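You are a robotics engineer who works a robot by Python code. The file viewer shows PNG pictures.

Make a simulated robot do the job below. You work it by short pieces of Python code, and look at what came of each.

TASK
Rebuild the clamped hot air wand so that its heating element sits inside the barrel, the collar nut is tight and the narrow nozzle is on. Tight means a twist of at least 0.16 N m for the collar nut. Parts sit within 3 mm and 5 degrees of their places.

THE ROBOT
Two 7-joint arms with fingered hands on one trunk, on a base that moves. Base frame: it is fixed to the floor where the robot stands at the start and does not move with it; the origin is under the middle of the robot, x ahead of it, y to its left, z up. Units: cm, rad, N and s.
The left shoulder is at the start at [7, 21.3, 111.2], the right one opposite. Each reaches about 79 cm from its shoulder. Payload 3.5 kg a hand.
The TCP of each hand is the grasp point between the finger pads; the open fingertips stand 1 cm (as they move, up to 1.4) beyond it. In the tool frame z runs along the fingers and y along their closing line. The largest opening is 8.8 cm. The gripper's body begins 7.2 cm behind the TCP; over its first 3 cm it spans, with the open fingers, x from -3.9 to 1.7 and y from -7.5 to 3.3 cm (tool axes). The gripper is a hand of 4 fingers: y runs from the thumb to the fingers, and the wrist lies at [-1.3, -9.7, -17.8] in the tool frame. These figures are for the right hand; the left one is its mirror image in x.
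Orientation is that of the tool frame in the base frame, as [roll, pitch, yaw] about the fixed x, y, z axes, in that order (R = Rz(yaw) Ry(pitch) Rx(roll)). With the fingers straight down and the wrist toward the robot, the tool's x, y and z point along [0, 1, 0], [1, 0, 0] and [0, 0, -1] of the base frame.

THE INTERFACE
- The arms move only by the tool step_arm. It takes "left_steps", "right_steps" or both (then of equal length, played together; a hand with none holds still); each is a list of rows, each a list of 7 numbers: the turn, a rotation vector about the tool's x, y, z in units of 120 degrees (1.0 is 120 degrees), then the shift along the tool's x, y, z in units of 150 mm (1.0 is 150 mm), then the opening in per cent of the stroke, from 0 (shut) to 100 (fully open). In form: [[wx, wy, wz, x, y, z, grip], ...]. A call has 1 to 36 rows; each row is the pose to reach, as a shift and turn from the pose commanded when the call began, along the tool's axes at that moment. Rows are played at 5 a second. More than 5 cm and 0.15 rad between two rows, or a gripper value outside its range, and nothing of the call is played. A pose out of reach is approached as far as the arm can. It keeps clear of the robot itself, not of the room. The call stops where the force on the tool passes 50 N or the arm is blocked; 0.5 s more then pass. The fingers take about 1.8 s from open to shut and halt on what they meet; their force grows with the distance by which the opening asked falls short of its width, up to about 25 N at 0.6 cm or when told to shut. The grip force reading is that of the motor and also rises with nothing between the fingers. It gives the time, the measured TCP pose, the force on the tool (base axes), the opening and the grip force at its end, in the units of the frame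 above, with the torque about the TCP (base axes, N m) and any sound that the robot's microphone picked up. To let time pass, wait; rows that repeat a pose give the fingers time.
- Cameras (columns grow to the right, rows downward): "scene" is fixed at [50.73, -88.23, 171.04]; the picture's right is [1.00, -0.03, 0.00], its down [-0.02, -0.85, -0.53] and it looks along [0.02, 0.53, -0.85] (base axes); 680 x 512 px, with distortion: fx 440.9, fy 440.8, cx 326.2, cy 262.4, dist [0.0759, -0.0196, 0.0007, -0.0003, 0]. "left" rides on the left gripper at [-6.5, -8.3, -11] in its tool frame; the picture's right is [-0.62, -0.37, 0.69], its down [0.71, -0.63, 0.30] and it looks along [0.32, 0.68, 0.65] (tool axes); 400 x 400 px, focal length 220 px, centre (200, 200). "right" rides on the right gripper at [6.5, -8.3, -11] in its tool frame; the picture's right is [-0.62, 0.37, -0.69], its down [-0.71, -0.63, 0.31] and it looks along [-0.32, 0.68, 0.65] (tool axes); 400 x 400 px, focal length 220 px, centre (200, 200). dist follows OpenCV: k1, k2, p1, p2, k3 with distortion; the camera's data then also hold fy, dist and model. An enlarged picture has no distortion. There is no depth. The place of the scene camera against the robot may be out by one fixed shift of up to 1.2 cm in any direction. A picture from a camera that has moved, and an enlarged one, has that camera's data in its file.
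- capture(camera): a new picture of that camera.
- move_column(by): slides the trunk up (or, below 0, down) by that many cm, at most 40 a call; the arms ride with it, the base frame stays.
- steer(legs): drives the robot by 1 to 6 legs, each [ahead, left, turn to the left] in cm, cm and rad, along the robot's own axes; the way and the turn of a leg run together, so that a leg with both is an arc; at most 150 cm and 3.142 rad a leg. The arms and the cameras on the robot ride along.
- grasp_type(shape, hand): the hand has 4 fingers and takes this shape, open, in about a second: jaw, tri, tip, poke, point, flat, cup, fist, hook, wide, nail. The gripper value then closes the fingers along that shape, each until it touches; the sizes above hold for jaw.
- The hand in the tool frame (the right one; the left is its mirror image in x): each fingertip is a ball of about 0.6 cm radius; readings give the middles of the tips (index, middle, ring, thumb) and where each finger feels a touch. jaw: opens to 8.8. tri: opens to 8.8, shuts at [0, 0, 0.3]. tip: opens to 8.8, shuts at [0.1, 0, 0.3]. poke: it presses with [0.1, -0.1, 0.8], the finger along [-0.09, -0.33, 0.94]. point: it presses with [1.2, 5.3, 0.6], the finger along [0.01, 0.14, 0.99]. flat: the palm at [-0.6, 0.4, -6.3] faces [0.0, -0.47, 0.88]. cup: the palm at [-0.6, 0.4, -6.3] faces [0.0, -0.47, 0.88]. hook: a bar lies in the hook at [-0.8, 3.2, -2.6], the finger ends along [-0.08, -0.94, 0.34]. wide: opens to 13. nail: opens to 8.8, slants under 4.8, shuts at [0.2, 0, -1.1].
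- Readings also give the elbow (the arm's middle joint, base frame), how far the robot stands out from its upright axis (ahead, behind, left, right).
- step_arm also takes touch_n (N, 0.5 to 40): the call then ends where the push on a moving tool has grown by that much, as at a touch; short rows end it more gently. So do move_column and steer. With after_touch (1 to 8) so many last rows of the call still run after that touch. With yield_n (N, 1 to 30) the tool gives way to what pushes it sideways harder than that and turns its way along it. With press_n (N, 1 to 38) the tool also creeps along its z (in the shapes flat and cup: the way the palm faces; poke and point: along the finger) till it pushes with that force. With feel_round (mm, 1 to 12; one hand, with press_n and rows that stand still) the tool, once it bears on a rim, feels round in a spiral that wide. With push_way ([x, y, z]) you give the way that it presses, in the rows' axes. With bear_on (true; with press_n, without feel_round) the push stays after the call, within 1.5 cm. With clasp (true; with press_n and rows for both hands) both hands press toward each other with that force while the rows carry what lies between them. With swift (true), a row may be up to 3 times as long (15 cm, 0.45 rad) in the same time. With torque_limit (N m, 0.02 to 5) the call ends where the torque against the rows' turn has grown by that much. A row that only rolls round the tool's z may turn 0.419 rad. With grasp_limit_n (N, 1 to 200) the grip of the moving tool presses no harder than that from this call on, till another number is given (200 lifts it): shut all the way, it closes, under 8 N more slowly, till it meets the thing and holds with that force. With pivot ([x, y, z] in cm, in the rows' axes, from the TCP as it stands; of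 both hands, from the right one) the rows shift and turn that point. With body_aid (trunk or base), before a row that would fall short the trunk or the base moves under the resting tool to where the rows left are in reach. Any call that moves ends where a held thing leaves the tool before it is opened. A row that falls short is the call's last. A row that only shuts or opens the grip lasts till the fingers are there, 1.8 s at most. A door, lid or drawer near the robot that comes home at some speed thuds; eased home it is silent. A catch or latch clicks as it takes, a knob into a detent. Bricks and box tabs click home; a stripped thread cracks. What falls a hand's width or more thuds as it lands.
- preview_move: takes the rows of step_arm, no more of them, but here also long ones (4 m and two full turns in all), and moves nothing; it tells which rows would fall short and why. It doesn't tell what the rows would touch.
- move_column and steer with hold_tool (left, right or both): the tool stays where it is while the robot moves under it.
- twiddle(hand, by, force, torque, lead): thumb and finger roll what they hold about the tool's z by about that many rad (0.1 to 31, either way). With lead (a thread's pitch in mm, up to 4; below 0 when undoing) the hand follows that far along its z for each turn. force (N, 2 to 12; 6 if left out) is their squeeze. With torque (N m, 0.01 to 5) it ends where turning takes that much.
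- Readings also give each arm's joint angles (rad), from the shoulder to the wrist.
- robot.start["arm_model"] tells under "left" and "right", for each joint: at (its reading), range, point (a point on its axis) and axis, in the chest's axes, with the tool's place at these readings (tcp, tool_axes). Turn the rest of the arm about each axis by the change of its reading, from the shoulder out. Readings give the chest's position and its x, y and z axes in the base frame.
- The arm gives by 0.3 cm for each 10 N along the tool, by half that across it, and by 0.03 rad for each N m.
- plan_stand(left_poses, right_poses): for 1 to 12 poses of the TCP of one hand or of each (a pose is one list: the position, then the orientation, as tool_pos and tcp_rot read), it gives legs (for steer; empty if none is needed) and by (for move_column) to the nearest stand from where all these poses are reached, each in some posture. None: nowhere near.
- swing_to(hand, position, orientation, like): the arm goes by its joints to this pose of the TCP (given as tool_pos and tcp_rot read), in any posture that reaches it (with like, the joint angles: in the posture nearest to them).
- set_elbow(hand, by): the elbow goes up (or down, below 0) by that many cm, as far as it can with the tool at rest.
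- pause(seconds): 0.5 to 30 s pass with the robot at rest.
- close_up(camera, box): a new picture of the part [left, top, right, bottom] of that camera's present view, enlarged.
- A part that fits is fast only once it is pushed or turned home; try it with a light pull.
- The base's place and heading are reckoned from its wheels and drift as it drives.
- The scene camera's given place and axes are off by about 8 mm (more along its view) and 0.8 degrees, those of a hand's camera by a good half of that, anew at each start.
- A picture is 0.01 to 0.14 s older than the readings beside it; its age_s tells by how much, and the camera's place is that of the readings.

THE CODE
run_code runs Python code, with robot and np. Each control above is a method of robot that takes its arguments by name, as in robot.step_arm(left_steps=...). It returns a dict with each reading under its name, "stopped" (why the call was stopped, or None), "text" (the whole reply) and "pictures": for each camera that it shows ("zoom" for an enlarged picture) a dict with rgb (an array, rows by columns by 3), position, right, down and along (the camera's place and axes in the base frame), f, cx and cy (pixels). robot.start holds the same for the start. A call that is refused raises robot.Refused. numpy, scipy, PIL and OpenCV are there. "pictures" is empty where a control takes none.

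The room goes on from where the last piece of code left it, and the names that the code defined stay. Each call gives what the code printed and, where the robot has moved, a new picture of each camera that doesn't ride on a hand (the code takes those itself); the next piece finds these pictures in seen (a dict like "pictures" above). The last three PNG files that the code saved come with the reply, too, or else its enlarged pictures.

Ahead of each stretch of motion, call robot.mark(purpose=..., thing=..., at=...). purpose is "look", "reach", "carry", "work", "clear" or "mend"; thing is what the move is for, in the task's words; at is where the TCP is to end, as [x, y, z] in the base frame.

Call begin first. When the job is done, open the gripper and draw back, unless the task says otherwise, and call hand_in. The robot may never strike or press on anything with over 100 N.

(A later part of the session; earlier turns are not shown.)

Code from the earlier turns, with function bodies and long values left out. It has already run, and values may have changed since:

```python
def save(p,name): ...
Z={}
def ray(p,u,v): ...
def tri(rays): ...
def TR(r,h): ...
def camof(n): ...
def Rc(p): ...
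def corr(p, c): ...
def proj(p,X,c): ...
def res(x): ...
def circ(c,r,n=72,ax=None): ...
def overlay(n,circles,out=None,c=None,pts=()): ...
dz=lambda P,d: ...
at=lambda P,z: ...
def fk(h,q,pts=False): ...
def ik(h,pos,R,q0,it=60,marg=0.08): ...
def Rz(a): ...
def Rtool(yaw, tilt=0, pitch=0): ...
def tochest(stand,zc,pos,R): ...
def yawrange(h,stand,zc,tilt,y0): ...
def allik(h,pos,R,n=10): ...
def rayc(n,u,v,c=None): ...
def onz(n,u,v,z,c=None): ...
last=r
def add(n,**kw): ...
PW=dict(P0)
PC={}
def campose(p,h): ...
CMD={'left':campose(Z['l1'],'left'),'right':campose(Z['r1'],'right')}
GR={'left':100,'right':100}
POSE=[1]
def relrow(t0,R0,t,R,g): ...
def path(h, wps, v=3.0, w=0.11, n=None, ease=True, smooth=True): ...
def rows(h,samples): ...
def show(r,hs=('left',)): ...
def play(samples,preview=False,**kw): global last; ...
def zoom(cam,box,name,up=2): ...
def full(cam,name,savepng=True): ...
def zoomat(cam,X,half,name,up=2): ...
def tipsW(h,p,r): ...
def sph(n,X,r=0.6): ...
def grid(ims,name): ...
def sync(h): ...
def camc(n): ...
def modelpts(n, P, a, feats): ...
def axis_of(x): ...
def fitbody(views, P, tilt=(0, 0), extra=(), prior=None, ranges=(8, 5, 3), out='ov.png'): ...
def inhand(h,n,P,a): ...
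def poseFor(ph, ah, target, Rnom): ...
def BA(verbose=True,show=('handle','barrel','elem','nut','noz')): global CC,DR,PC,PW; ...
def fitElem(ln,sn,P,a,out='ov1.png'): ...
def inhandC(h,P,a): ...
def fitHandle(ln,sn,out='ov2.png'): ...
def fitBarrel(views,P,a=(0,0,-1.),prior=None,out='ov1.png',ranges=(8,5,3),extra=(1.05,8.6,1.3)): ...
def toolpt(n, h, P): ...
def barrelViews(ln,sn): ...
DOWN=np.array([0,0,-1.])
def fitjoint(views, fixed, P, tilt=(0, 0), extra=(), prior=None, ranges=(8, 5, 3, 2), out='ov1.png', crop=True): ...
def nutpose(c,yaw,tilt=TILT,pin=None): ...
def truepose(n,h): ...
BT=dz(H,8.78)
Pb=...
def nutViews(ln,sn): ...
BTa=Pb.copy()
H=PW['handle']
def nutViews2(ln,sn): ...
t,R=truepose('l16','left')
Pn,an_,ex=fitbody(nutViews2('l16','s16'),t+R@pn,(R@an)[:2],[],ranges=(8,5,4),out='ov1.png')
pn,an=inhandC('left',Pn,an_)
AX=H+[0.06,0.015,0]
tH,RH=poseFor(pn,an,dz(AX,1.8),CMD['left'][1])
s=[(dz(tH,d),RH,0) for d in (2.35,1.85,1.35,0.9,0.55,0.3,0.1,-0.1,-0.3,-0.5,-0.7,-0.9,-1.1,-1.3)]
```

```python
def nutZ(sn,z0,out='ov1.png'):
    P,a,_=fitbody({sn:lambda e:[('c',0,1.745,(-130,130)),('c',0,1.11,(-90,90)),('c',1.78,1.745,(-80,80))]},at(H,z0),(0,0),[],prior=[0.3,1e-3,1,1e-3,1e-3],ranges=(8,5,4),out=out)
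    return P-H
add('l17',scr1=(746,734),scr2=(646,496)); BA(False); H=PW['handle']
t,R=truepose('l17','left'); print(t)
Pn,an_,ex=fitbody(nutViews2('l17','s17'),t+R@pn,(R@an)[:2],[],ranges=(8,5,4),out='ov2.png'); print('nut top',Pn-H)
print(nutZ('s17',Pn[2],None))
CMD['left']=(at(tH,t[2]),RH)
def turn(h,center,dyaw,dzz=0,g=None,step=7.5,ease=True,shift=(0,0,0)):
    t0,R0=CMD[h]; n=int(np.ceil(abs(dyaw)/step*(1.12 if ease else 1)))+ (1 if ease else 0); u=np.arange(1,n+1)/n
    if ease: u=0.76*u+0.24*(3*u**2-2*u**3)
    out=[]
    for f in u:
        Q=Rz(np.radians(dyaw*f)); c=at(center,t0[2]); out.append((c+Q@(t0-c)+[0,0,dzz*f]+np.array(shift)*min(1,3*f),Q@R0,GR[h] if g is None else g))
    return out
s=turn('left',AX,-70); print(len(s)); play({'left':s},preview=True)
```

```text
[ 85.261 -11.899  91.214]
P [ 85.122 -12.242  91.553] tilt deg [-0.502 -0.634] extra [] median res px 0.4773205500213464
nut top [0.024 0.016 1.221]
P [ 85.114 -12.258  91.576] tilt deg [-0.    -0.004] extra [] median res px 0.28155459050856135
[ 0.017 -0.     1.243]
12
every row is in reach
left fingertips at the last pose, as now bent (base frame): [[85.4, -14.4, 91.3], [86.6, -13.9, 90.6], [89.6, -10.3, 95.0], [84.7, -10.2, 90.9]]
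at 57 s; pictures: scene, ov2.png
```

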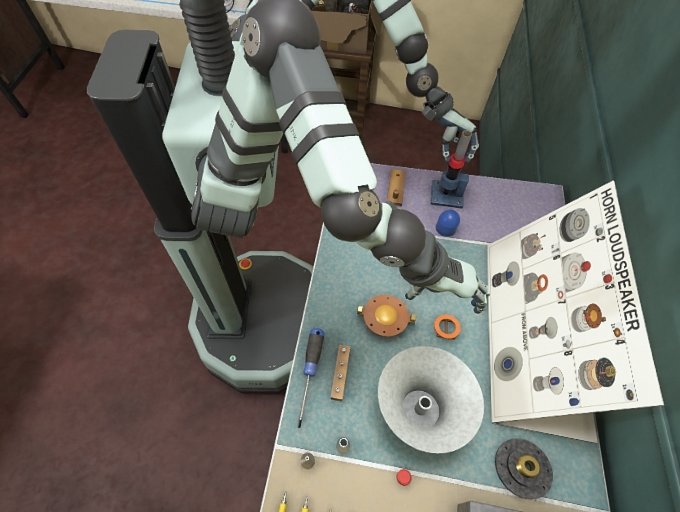

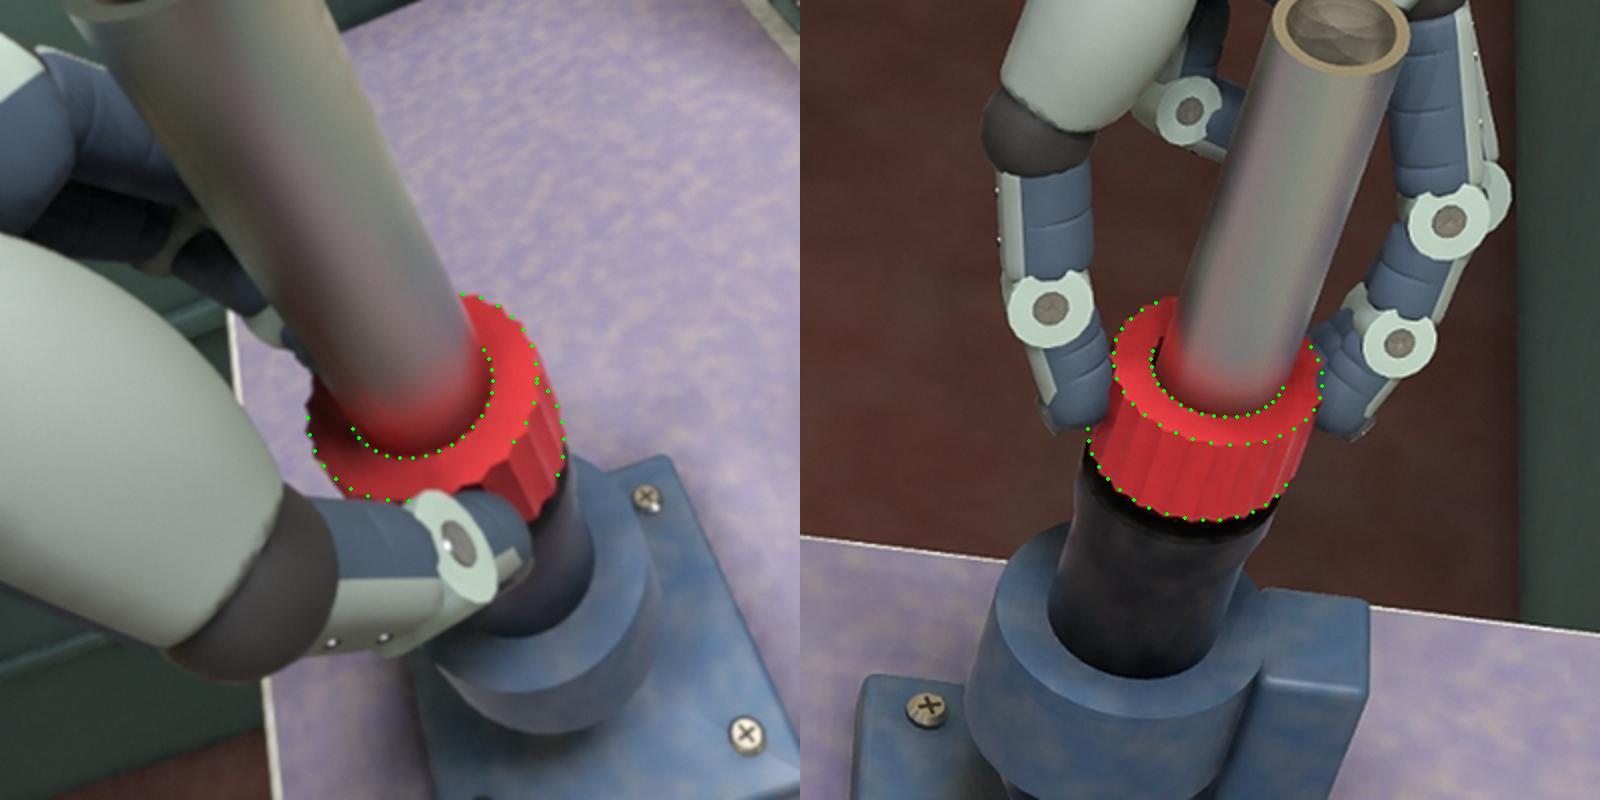

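```python
CMD['left']=(np.array([85.28,-11.90,91.24]),RH)
AX=H+[0.02,0.01,0]
YAW=[0.0]
def play(samples,preview=False,**kw):
    global last
    a={h+'_steps':rows(h,s) for h,s in samples.items()}
    if preview: print(robot.preview_move(**a)['text']); return
    r=robot.step_arm(**a,**kw); last=r; POSE[0]+=1
    for h,s in samples.items():
        GR[h]=s[-1][2]
        CMD[h]=(s[-1][0],s[-1][1])
        if r['stopped']: CMD[h]=TR(r,h)
        elif 'press_n' in kw:
            z=(r[h+'_tool_pos'][2]+campose(robot.capture(camera=h)['pictures'][h],h)[0][2])/2
            CMD[h]=(at(s[-1][0],z),s[-1][1])
    show(r,tuple(samples)); return r
s=turn('left',AX,-70)
robot.mark(purpose='work',thing='collar nut',at=list(s[-1][0]))
r=play({'left':s},press_n=3,push_way=list(RH.T@DOWN),torque_limit=0.2)
zoomat('left',dz(CMD['left'][0],0),90,'l18'); print(campose(Z['l18'],'left')[0],CMD['left'][0]); zoomat('scene',dz(H,3.5),36,'s18')
print(nutZ('s18',H[2]+1.2,None))
```

```text
t 59.7 stopped: None
   left_tool_pos: [85.52, -12.23, 91.1]
   left_tcp_rot: [3.11, 0.488, 0.33]
   left_wrist_force: [-0.8, 0.4, 2.7]
   left_ft_torque: [0.0, -0.02, 0.01]
   left_gripper_width: 2.66
   left_grasp_force: 13.5
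   left_shape: tri
   left_fingertips: [[-0.69, 1.87, 0.38], [0.8, 1.71, 0.28], [2.19, -0.4, -5.45], [-0.01, -2.34, 0.2]]
   left_touch: [[-0.62, 1.62, 0.28], [0.7, 1.42, 0.47], -, [-0.1, -1.9, 0.29]]
   left_joint angles: [1.887, 0.309, 0.436, 1.014, -0.571, -1.047, -0.625]
   left_elbow: [65.78, 8.89, 117.78]
   left joints allow a turn about the tool's z of: [0.349, -2.094]
[ 85.532 -12.264  91.101] [ 85.5   -12.281  91.101]
P [ 85.091 -12.258  91.57 ] tilt deg [-0.002 -0.003] extra [] median res px 0.3773430163186688
[-0.007 -0.     1.237]
at 60 s; pictures: scene, l18.png, s18.png
```

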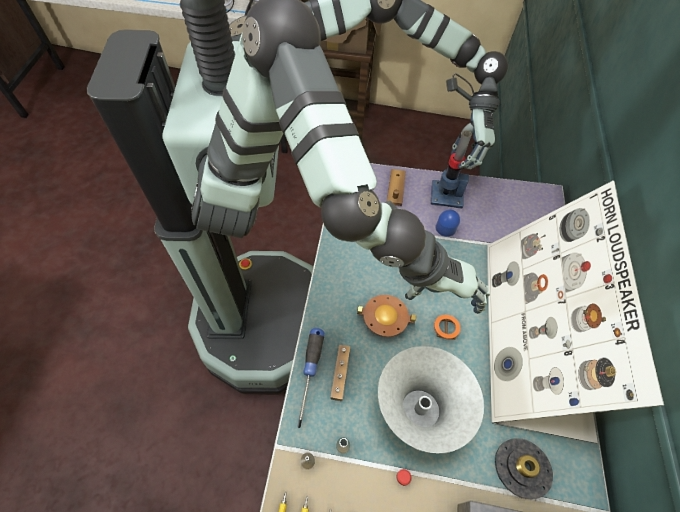

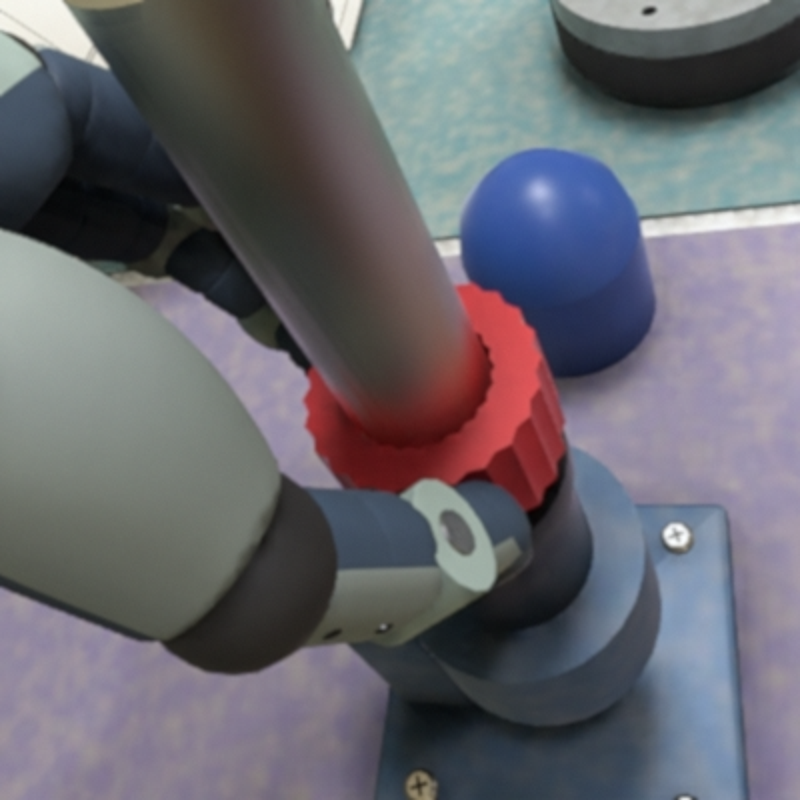

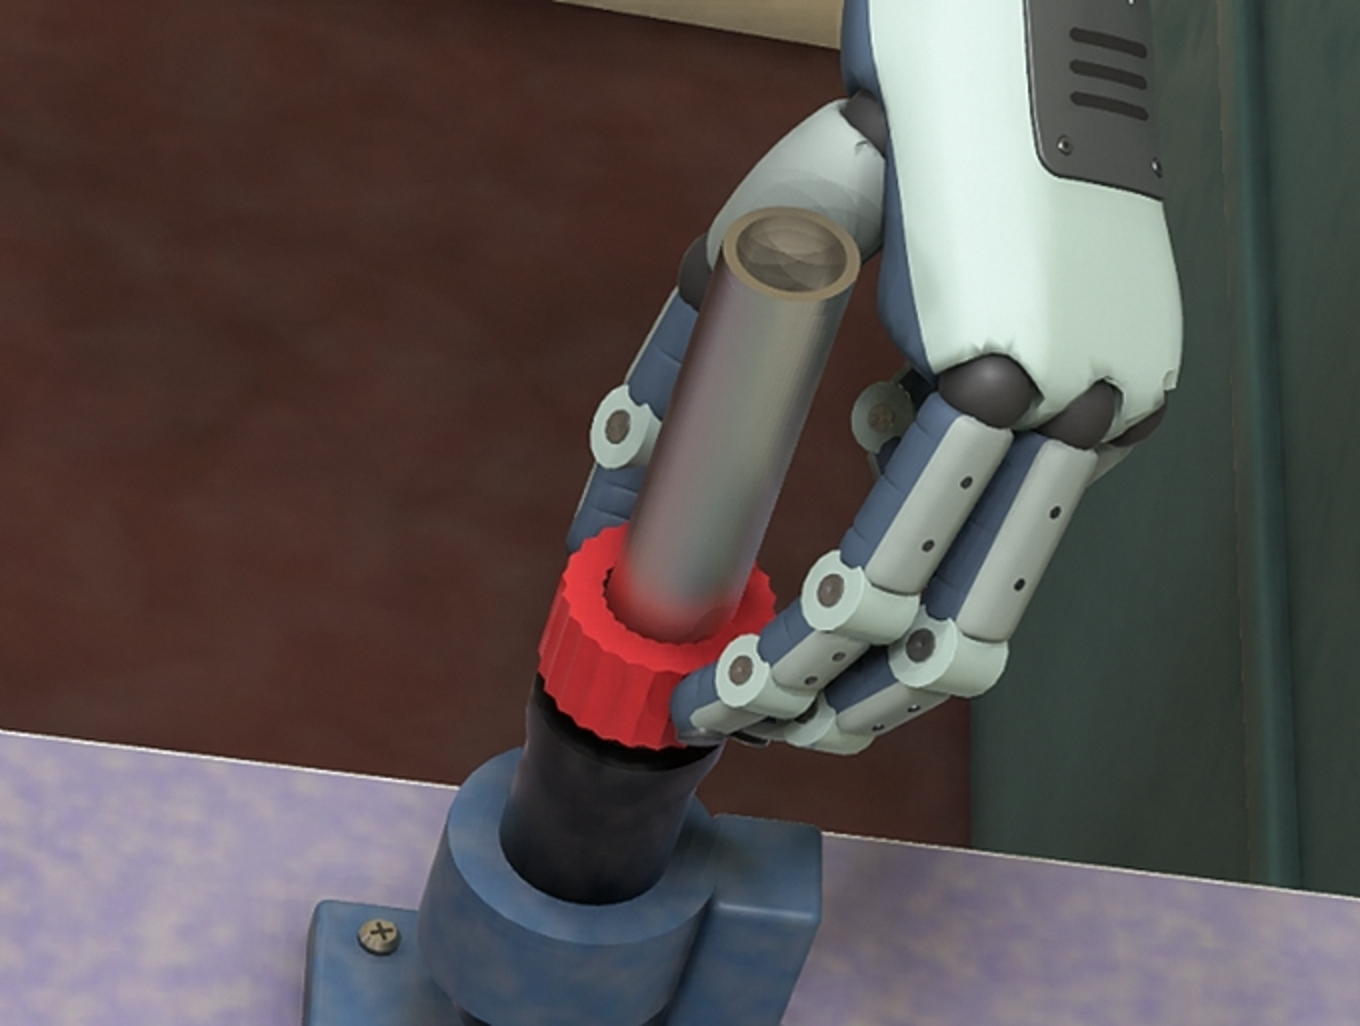

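```python
def yawof(h): 
    y=CMD[h][1][:,1]; return np.degrees(np.arctan2(y[1],y[0]))
KEEP=('tool_pos','wrist_force','mean force','ft_torque','gripper_width','grasp_force','touch','joint angles')
def show(r,hs=('left',)):
    out=[]
    skip=('time_s','trunk','robot x','stands','chest','left_','right_','left joints','right joints')
    for l in r['text'].split('\n'):
        if any(l.startswith(h+'_'+k) for h in hs for k in KEEP) or not l.startswith(skip): out.append(l.replace('left_','').replace('right_','R '))
    print('t',r['time_s'],'|',' | '.join(out))
def regrip(to=80,dzz=0.08,grip=13):
    t0,R0=CMD['left']
    play({'left':[(t0,R0,52)]})
    s=turn('left',AX,to-yawof('left'),dzz=dzz,g=52,step=8.0)
    t1,R1,_=s[-1]; s[-1]=(t1,R1,47); s[-2]=(s[-2][0],s[-2][1],50)
    play({'left':s+[(t1,R1,0)]*3},grasp_limit_n=grip)
def stroke(to=-70,tl=0.1,press=3,step=7.8):
    s=turn('left',AX,to-yawof('left'),step=step)
    return play({'left':s},press_n=press,push_way=list(CMD['left'][1].T@DOWN),torque_limit=tl)
print(yawof('left'))
regrip()
zoomat('left',dz(CMD['left'][0],0),90,'l19'); print(campose(Z['l19'],'left')[0],CMD['left'][0]); zoomat('scene',dz(H,3.5),36,'s19')
```

```text
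-70.07369069716762
t 61.2 | tool_pos: [85.45, -12.29, 91.06] | wrist_force: [-0.6, 0.0, 0.0] | mean force: [-0.1, 0.1, 0.87] | ft_torque: [-0.06, 0.02, 0.01] | gripper_width: 4.54 | grasp_force: 0.1 | joint angles: [1.888, 0.309, 0.435, 1.019, -0.571, -1.04, -0.627]
t 68.3 | tool_pos: [84.77, -12.06, 91.08] | wrist_force: [-0.5, -2.6, 1.4] | mean force: [-0.73, -0.43, -0.03] | ft_torque: [-0.03, 0.0, 0.0] | gripper_width: 2.76 | grasp_force: 13.3 | touch: [[-0.71, 1.6, 0.31], [0.59, 1.51, 0.42], -, [-0.15, -1.87, 0.29]] | joint angles: [2.213, -0.333, 0.635, 1.588, 1.197, -0.232, 1.684]
[ 84.848 -12.119  91.108] [ 84.803 -12.028  91.181]
at 68 s; pictures: scene, l19.png, s19.png
```

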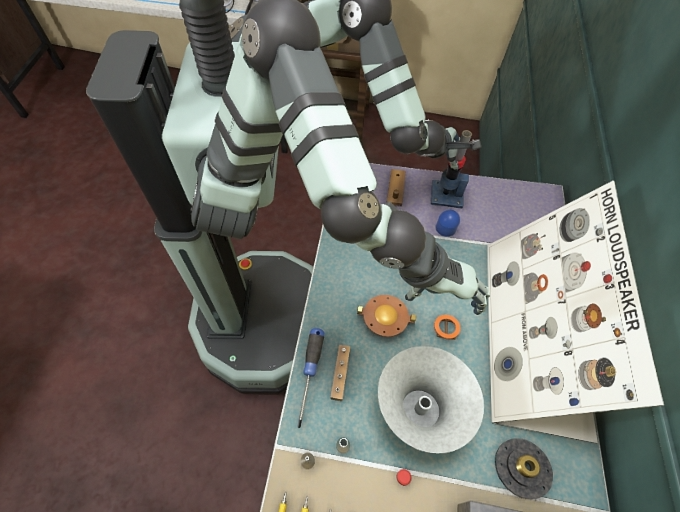

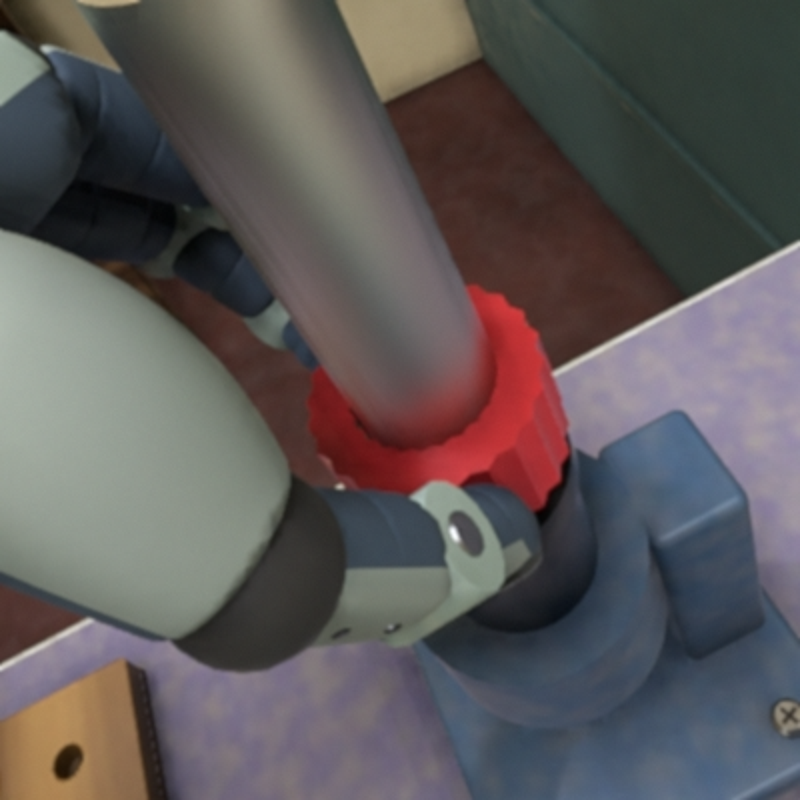

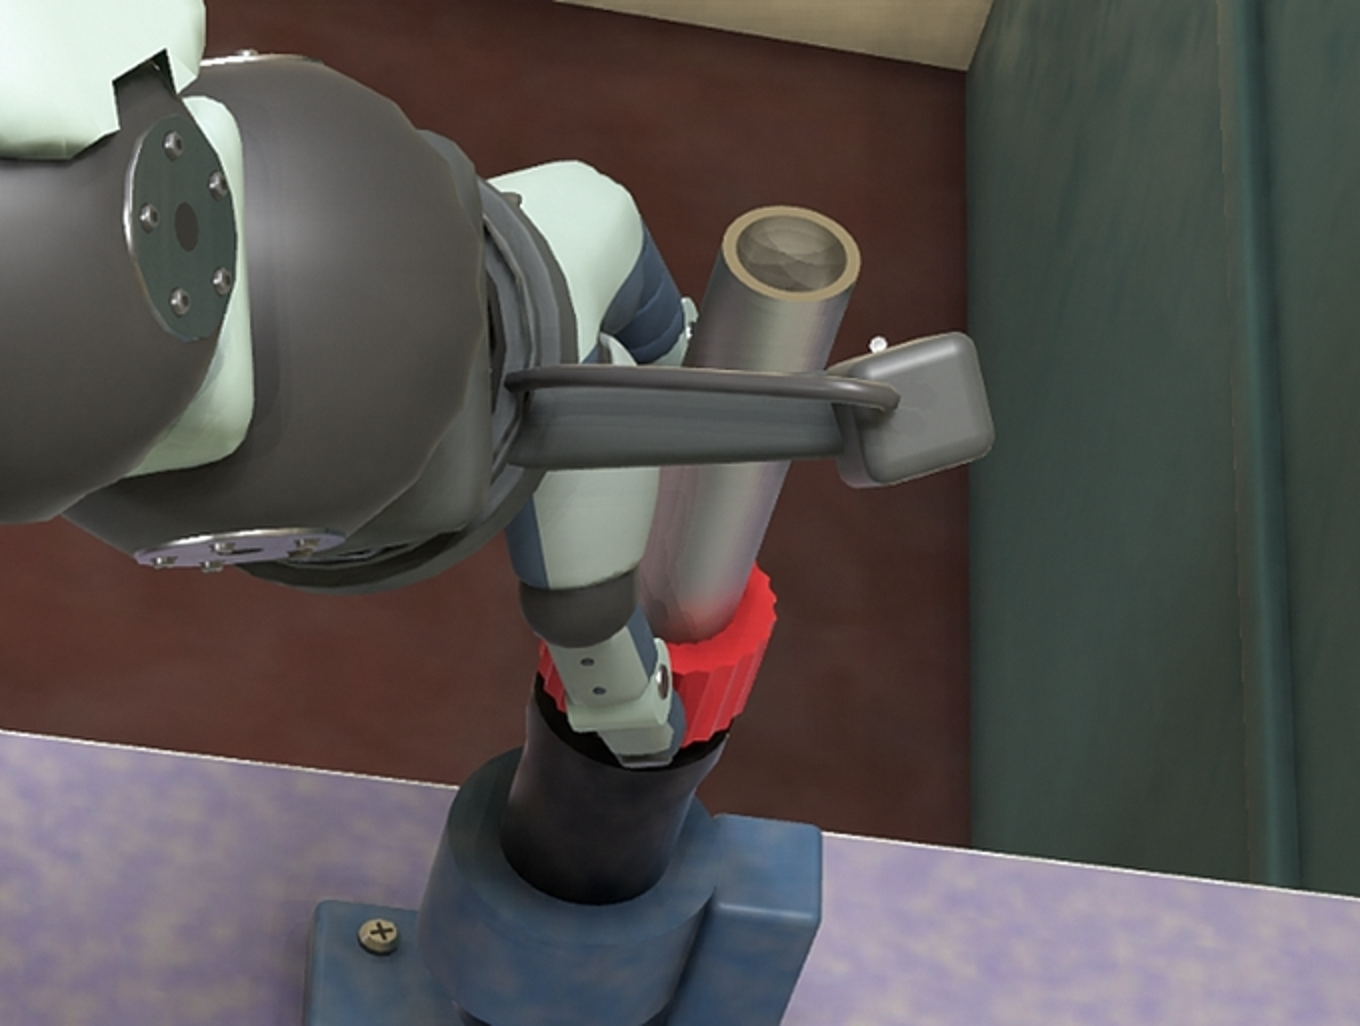

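```python
r=stroke()
zoomat('left',dz(CMD['left'][0],0),90,'l20'); print(campose(Z['l20'],'left')[0],CMD['left'][0]); zoomat('scene',dz(H,3.5),36,'s20')
print(nutZ('s20',H[2]+1.2,None))
```

```text
t 73.4 | tool_pos: [85.56, -12.28, 90.93] | wrist_force: [-0.8, -0.4, 3.8] | ft_torque: [0.0, -0.02, 0.0] | gripper_width: 2.71 | grasp_force: 13.2 | touch: [[-0.81, 1.7, 0.25], [0.56, 1.5, 0.5], -, [-0.11, -1.67, 0.37]] | joint angles: [1.883, 0.304, 0.417, 1.005, -0.602, -1.04, -0.6]
[ 85.534 -12.181  90.895] [ 85.5   -12.281  90.912]
P [ 85.094 -12.258  91.499] tilt deg [-0.005  0.001] extra [] median res px 0.27420081752624714
[-0.003 -0.     1.167]
at 73 s; pictures: scene, l20.png, s20.png
```

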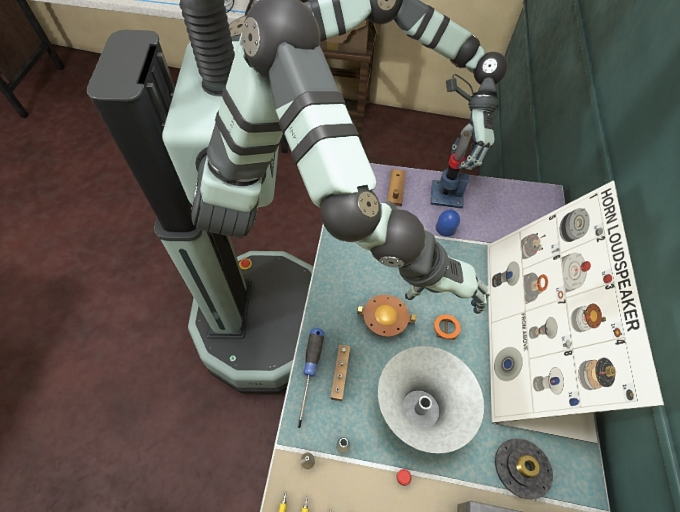

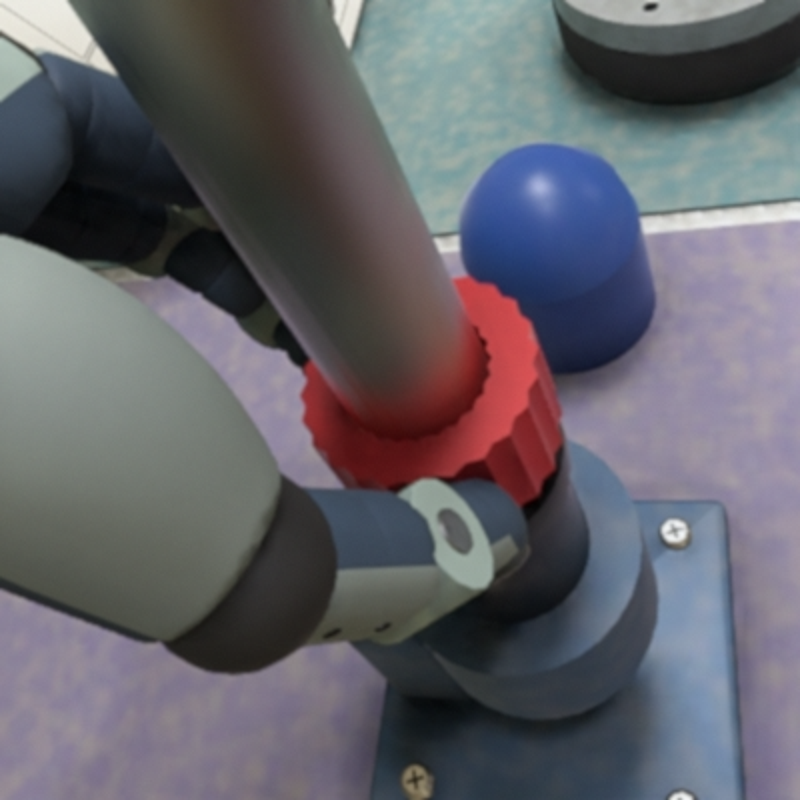

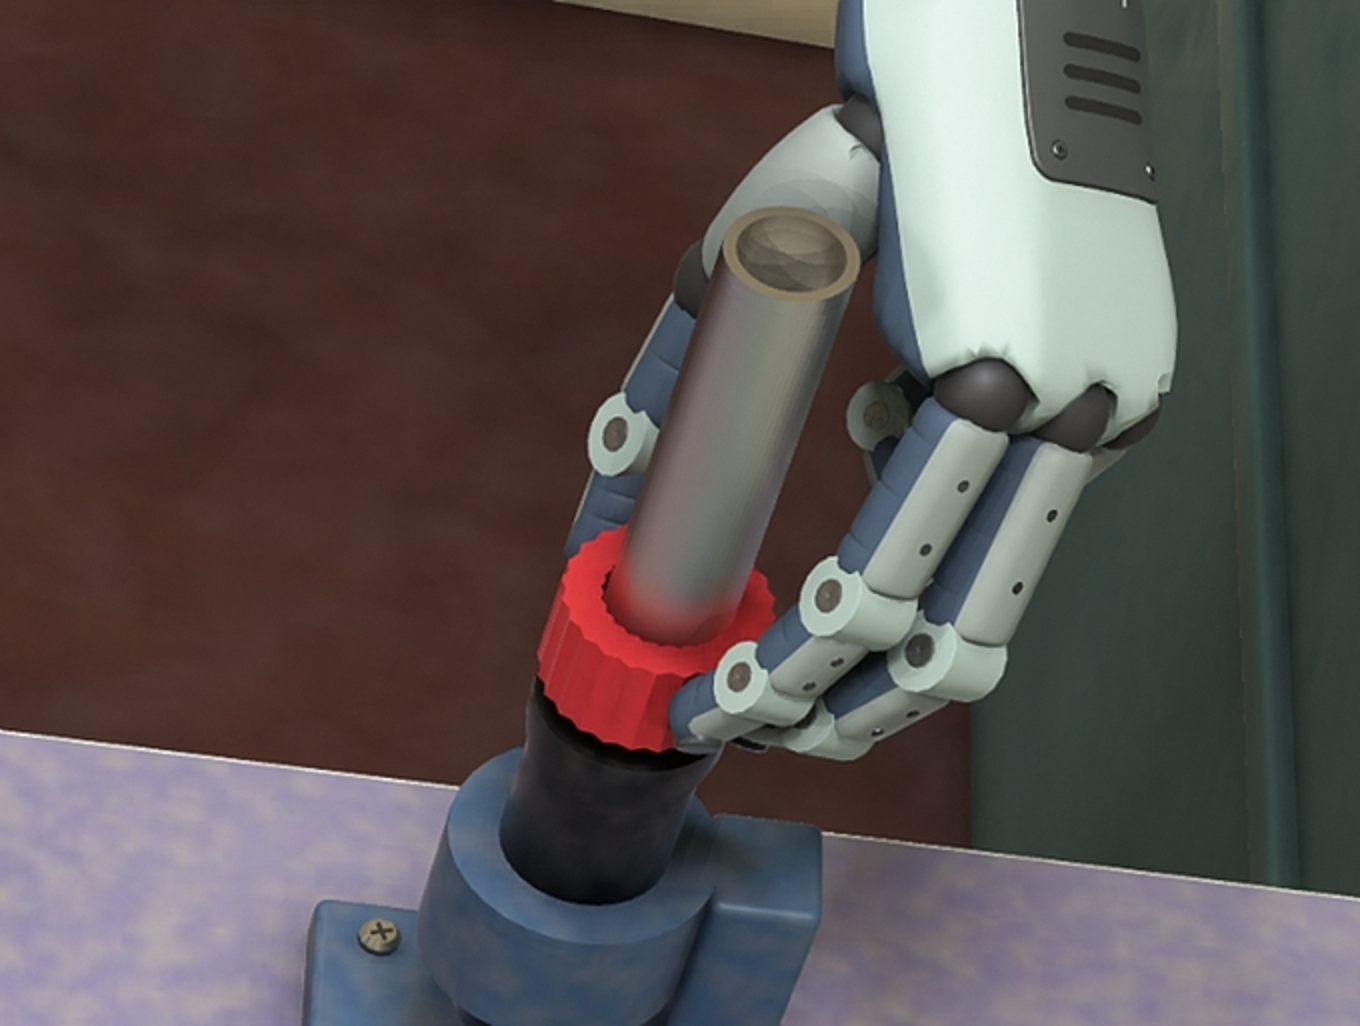

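```python
import io,contextlib
NZT=[1.167]; k=[20]
def measure():
    k[0]+=1; n='s%d'%k[0]; zoomat('scene',dz(H,3.5),36,n)
    with contextlib.redirect_stdout(io.StringIO()): d=nutZ(n,H[2]+NZT[-1]-0.05,None)
    NZT.append(d[2]); print('   nut top',d); return n
def cycle():
    regrip(dzz=H[2]+NZT[-1]-0.32-CMD['left'][0][2])
    r=stroke(); n=measure(); return r,n
for i in range(3):
    r,n=cycle()
    if r['stopped'] or 'heard' in r['text'] or NZT[-2]-NZT[-1]<0.02: break
import os
for f in os.listdir('.'):
    pass
```

```text
t 75.5 | tool_pos: [85.59, -12.15, 90.88] | wrist_force: [0.0, 0.8, 0.8] | mean force: [-0.09, -0.32, 0.94] | ft_torque: [0.02, -0.01, 0.06] | gripper_width: 4.52 | grasp_force: 0.1 | joint angles: [1.883, 0.302, 0.415, 1.009, -0.604, -1.037, -0.602]
t 82.7 | tool_pos: [84.77, -11.99, 91.08] | wrist_force: [-1.5, -0.3, 1.5] | mean force: [-0.91, 0.6, 0.49] | ft_torque: [-0.02, 0.01, 0.01] | gripper_width: 2.7 | grasp_force: 10.9 | touch: [[-0.68, 1.56, 0.33], [0.57, 1.41, 0.41], -, [0.0, -2.03, 0.33]] | joint angles: [2.196, -0.311, 0.665, 1.576, 1.236, -0.213, 1.663]
t 87.8 | tool_pos: [85.57, -12.19, 90.97] | wrist_force: [-0.2, -2.1, 5.5] | ft_torque: [0.0, 0.0, 0.02] | gripper_width: 2.72 | grasp_force: 12.6 | touch: [[-0.71, 1.57, 0.31], [0.49, 1.51, 0.58], -, [-0.09, -1.81, 0.24]] | joint angles: [1.88, 0.314, 0.445, 1.009, -0.564, -1.051, -0.637]
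   nut top [ 0.003 -0.     1.101]
t 90.3 | tool_pos: [85.6, -12.2, 90.95] | wrist_force: [0.2, -0.2, 0.7] | mean force: [-0.13, -0.69, 0.88] | ft_torque: [-0.02, -0.01, 0.01] | gripper_width: 4.54 | grasp_force: 0.1 | joint angles: [1.883, 0.314, 0.443, 1.018, -0.564, -1.047, -0.637]
t 97.4 | tool_pos: [84.91, -12.18, 90.97] | wrist_force: [-1.2, -2.2, -0.4] | mean force: [-0.7, -0.77, 0.05] | ft_torque: [-0.05, 0.01, -0.03] | gripper_width: 2.76 | grasp_force: 12.7 | touch: [[-0.72, 1.63, 0.29], [0.65, 1.54, 0.37], -, [-0.04, -1.85, 0.37]] | joint angles: [2.21, -0.33, 0.639, 1.58, 1.203, -0.232, 1.67]
t 102.5 | tool_pos: [85.61, -12.19, 90.86] | wrist_force: [-2.3, -0.7, 2.1] | ft_torque: [-0.01, 0.01, 0.01] | gripper_width: 2.63 | grasp_force: 13.1 | touch: [[-0.73, 1.63, 0.39], [0.56, 1.55, 0.52], -, [-0.17, -1.74, 0.35]] | joint angles: [1.878, 0.305, 0.422, 1.002, -0.602, -1.044, -0.602]
   nut top [-0.001 -0.     1.045]
t 104.7 | tool_pos: [85.58, -12.19, 90.77] | wrist_force: [0.1, -0.9, -0.1] | mean force: [-0.35, -0.14, 0.52] | ft_torque: [-0.03, 0.02, -0.02] | gripper_width: 4.62 | grasp_force: 0.0 | joint angles: [1.878, 0.304, 0.422, 1.004, -0.602, -1.04, -0.604]
t 111.9 | tool_pos: [84.94, -11.95, 90.94] | wrist_force: [-2.4, -0.5, -0.5] | mean force: [-0.46, 0.83, -0.21] | ft_torque: [0.0, 0.02, 0.04] | gripper_width: 2.67 | grasp_force: 10.1 | touch: [[-0.66, 1.55, 0.43], [0.51, 1.45, 0.3], -, [0.0, -1.88, 0.28]] | joint angles: [2.187, -0.311, 0.667, 1.569, 1.244, -0.208, 1.662]
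t 116.9 | tool_pos: [85.64, -12.15, 90.79] | wrist_force: [-4.4, -2.6, 3.3] | ft_torque: [0.03, 0.02, -0.01] | gripper_width: 2.64 | grasp_force: 12.7 | touch: [[-0.76, 1.53, 0.42], [0.61, 1.37, 0.5], -, [0.03, -1.85, 0.3]] | joint angles: [1.883, 0.312, 0.438, 1.019, -0.564, -1.037, -0.635]
   nut top [-0.001 -0.     0.982]
at 117 s; pictures: scene, s21.png, s22.png, s23.png
```

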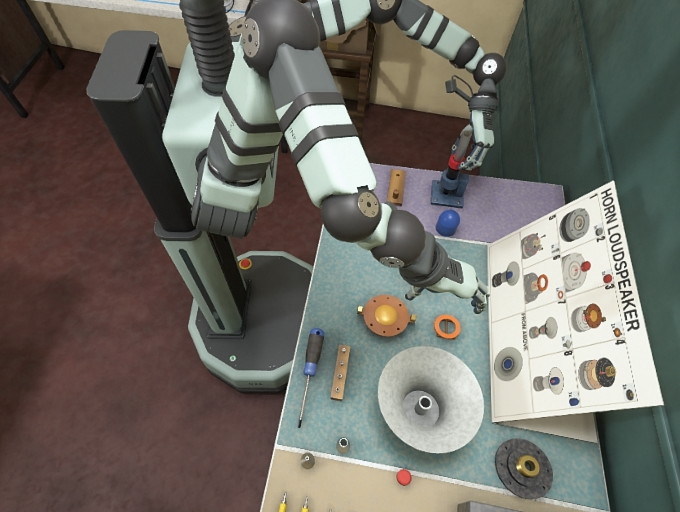

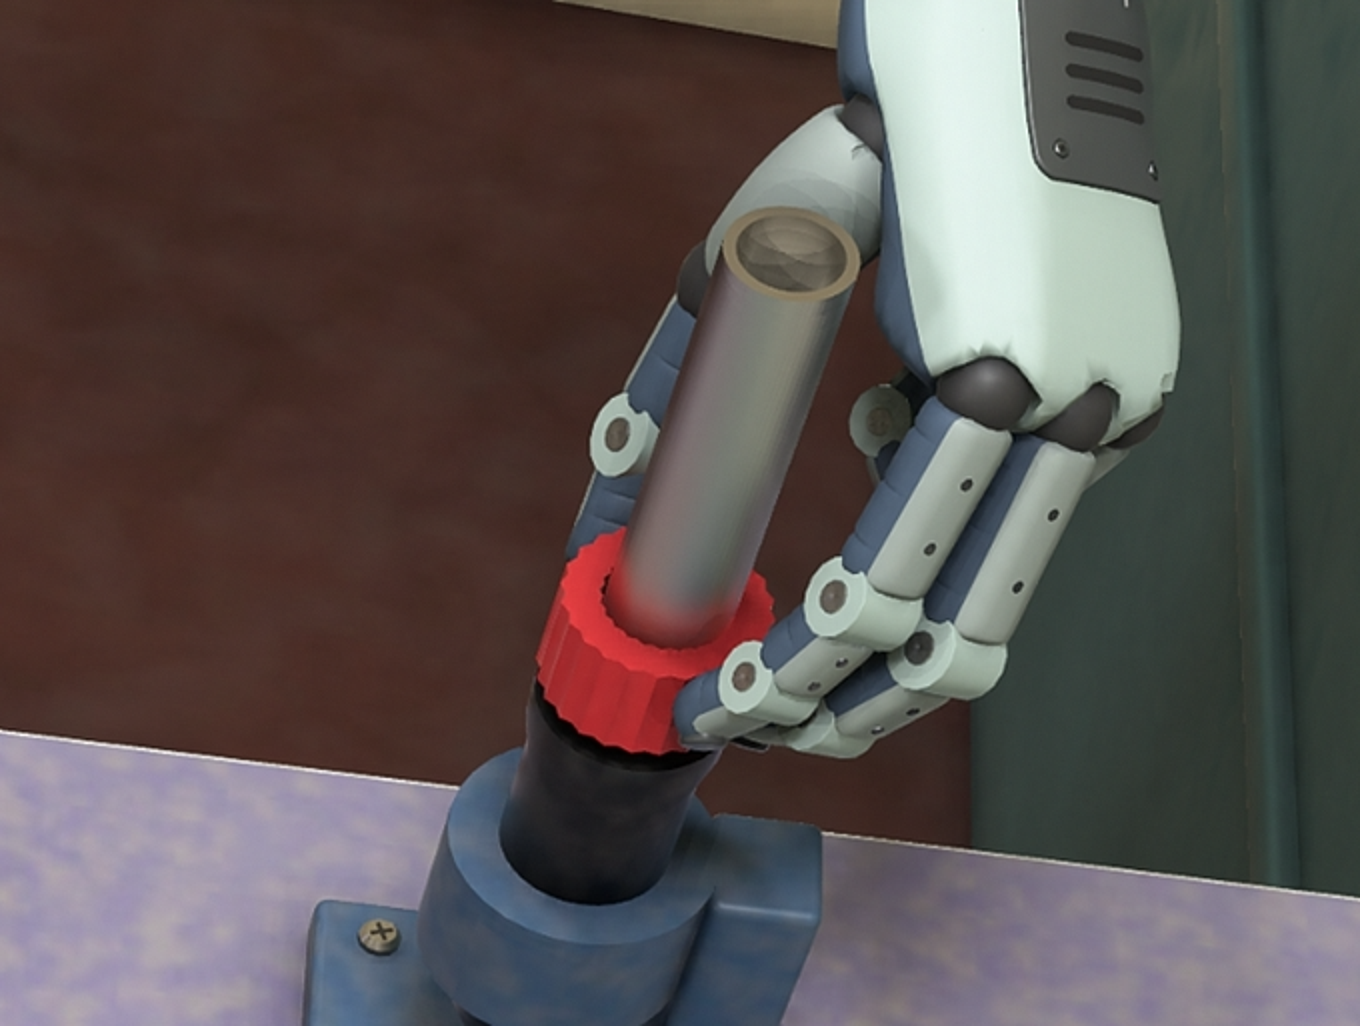

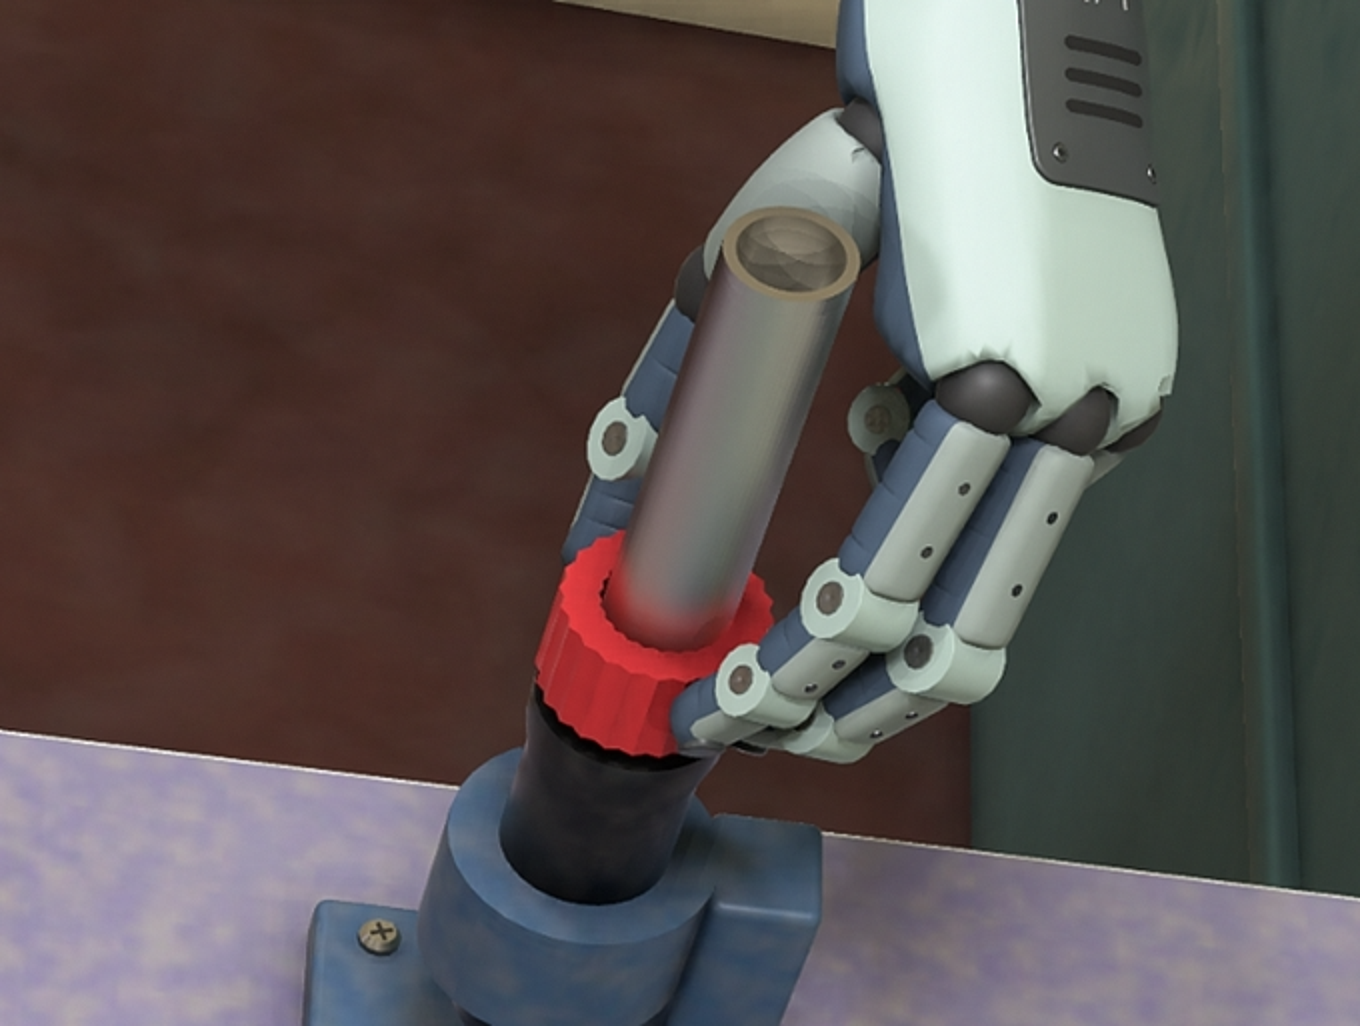

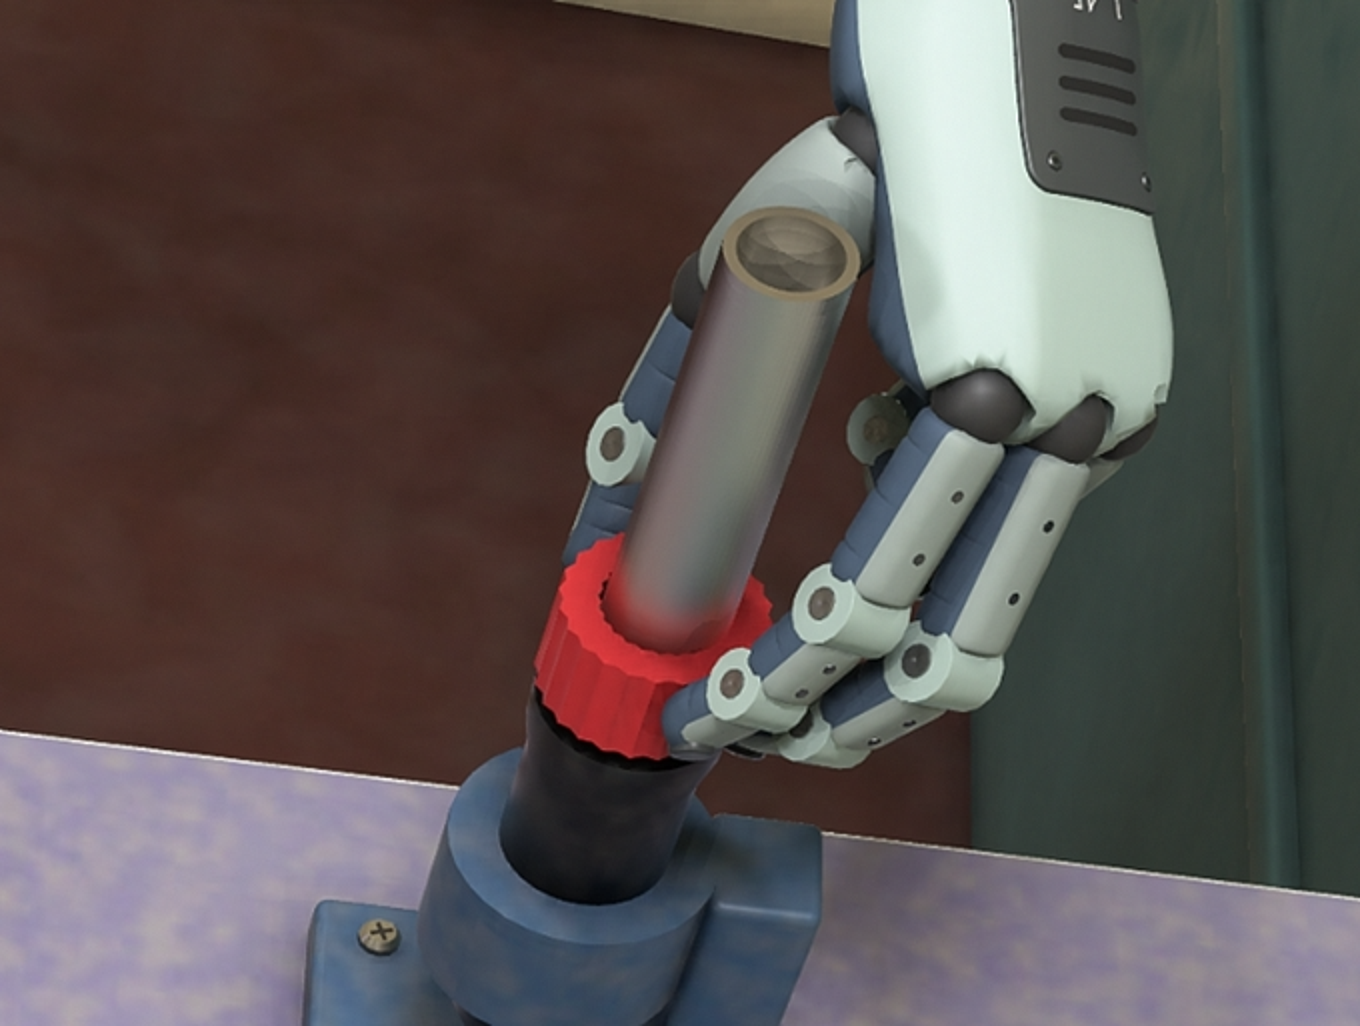

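```python
CMD['left']=(CMD['left'][0]+[0.08,0.05,0],CMD['left'][1])
def regrip(to=80,dzz=0.08,grip=13,shift=(0,0,0)):
    t0,R0=CMD['left']
    play({'left':[(t0,R0,52)]})
    s=turn('left',AX,to-yawof('left'),dzz=dzz,g=52,step=8.0)
    # bring the nut's axis to its nominal place in the hand
    t1,R1,_=s[-1]; err=at(AX,0)-at(t1+R1@pn,0)
    s=[(t+err*min(1,(i+1)/6),R,g) for i,(t,R,g) in enumerate(s)]
    t1,R1,_=s[-1]; s[-1]=(t1,R1,45); s[-2]=(s[-2][0],s[-2][1],49)
    play({'left':s+[(t1,R1,0)]*2},grasp_limit_n=grip)
def stroke(to=-70,tl=0.1,step=7.8):
    d=to-yawof('left'); s=turn('left',AX,d,dzz=0.15*d/360,step=step)
    return play({'left':s},torque_limit=tl)
def measure():
    k[0]+=1; n='s%d'%k[0]; zoomat('scene',dz(H,3.5),36,'sN'); Z[n]=Z['sN']
    with contextlib.redirect_stdout(io.StringIO()): d=nutZ(n,H[2]+NZT[-1]-0.05,None)
    NZT.append(d[2]); print('   nut top',d); return n
print(at(AX,0)-at(CMD['left'][0]+CMD['left'][1]@pn,0))
for i in range(3):
    r,n=cycle()
    if r['stopped'] or 'heard' in r['text'] or NZT[-2]-NZT[-1]<0.02: break
```

```text
[-0.077 -0.053  0.   ]
t 120.5 | tool_pos: [85.44, -12.42, 90.84] | wrist_force: [1.1, 0.8, 0.1] | mean force: [-0.54, -0.07, 0.11] | ft_torque: [-0.01, -0.01, 0.03] | gripper_width: 4.58 | grasp_force: 0.0 | joint angles: [1.895, 0.311, 0.431, 1.038, -0.562, -1.025, -0.634]
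t 127.4 | tool_pos: [84.73, -12.12, 90.77] | wrist_force: [-2.0, -0.3, -0.3] | mean force: [-0.51, 1.19, 0.09] | ft_torque: [-0.02, -0.01, 0.0] | gripper_width: 2.79 | grasp_force: 11.6 | touch: [[-0.67, 1.6, 0.34], [0.69, 1.41, 0.41], -, [0.08, -1.92, 0.33]] | joint angles: [2.201, -0.332, 0.644, 1.578, 1.213, -0.227, 1.677]
t 132.4 | tool_pos: [85.64, -12.23, 90.67] | wrist_force: [0.5, -1.6, 2.2] | ft_torque: [-0.01, -0.01, 0.0] | gripper_width: 2.72 | grasp_force: 13.1 | touch: [[-0.66, 1.6, 0.37], [0.53, 1.45, 0.61], -, [-0.12, -1.83, 0.25]] | joint angles: [1.885, 0.307, 0.421, 1.016, -0.593, -1.031, -0.613]
   nut top [-0.003 -0.     0.92 ]
t 134.7 | tool_pos: [85.64, -12.37, 90.63] | wrist_force: [-0.1, -0.6, -0.6] | mean force: [0.19, -0.35, 0.38] | ft_torque: [0.0, -0.04, 0.02] | gripper_width: 4.5 | grasp_force: 0.1 | joint angles: [1.88, 0.304, 0.424, 1.009, -0.593, -1.037, -0.614]
t 141.3 | tool_pos: [84.74, -12.13, 90.79] | wrist_force: [-0.7, 1.5, 0.3] | mean force: [0.19, 1.29, 0.4] | ft_torque: [0.02, 0.0, 0.02] | gripper_width: 2.72 | grasp_force: 11.0 | touch: [[-0.75, 1.62, 0.23], [0.63, 1.51, 0.39], -, [-0.04, -1.91, 0.28]] | joint angles: [2.197, -0.33, 0.646, 1.58, 1.216, -0.218, 1.682]
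t 146.3 | tool_pos: [85.43, -12.42, 90.63] | wrist_force: [-0.6, 1.3, 1.7] | ft_torque: [0.01, 0.01, 0.04] | gripper_width: 2.78 | grasp_force: 12.7 | touch: [[-0.73, 1.54, 0.31], [0.5, 1.53, 0.61], -, [0.02, -1.88, 0.32]] | joint angles: [1.878, 0.305, 0.428, 1.009, -0.592, -1.038, -0.613]
   nut top [ 0.006 -0.     0.851]
t 147.9 | tool_pos: [85.52, -12.32, 90.63] | wrist_force: [-0.8, -0.3, 0.4] | mean force: [-0.16, 0.43, 0.66] | ft_torque: [-0.01, 0.01, -0.07] | gripper_width: 4.5 | grasp_force: 0.1 | joint angles: [1.878, 0.305, 0.429, 1.009, -0.59, -1.037, -0.611]
t 154.9 | tool_pos: [84.82, -12.18, 90.75] | wrist_force: [-3.0, -1.2, 0.1] | mean force: [-0.7, 0.06, 0.35] | ft_torque: [0.01, 0.0, 0.04] | gripper_width: 2.8 | grasp_force: 12.3 | touch: [[-0.7, 1.63, 0.34], [0.58, 1.38, 0.4], -, [0.04, -1.93, 0.28]] | joint angles: [2.192, -0.33, 0.642, 1.578, 1.215, -0.215, 1.684]
t 160.0 | tool_pos: [85.48, -12.22, 90.69] | wrist_force: [-1.4, -0.6, -0.2] | ft_torque: [0.01, 0.01, 0.06] | gripper_width: 2.75 | grasp_force: 13.1 | touch: [[-0.81, 1.63, 0.29], [0.6, 1.49, 0.5], -, [-0.1, -1.8, 0.23]] | joint angles: [1.881, 0.302, 0.419, 1.011, -0.593, -1.033, -0.609]
   nut top [ 0.002 -0.     0.793]
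at 160 s; pictures: scene, sN.png
```

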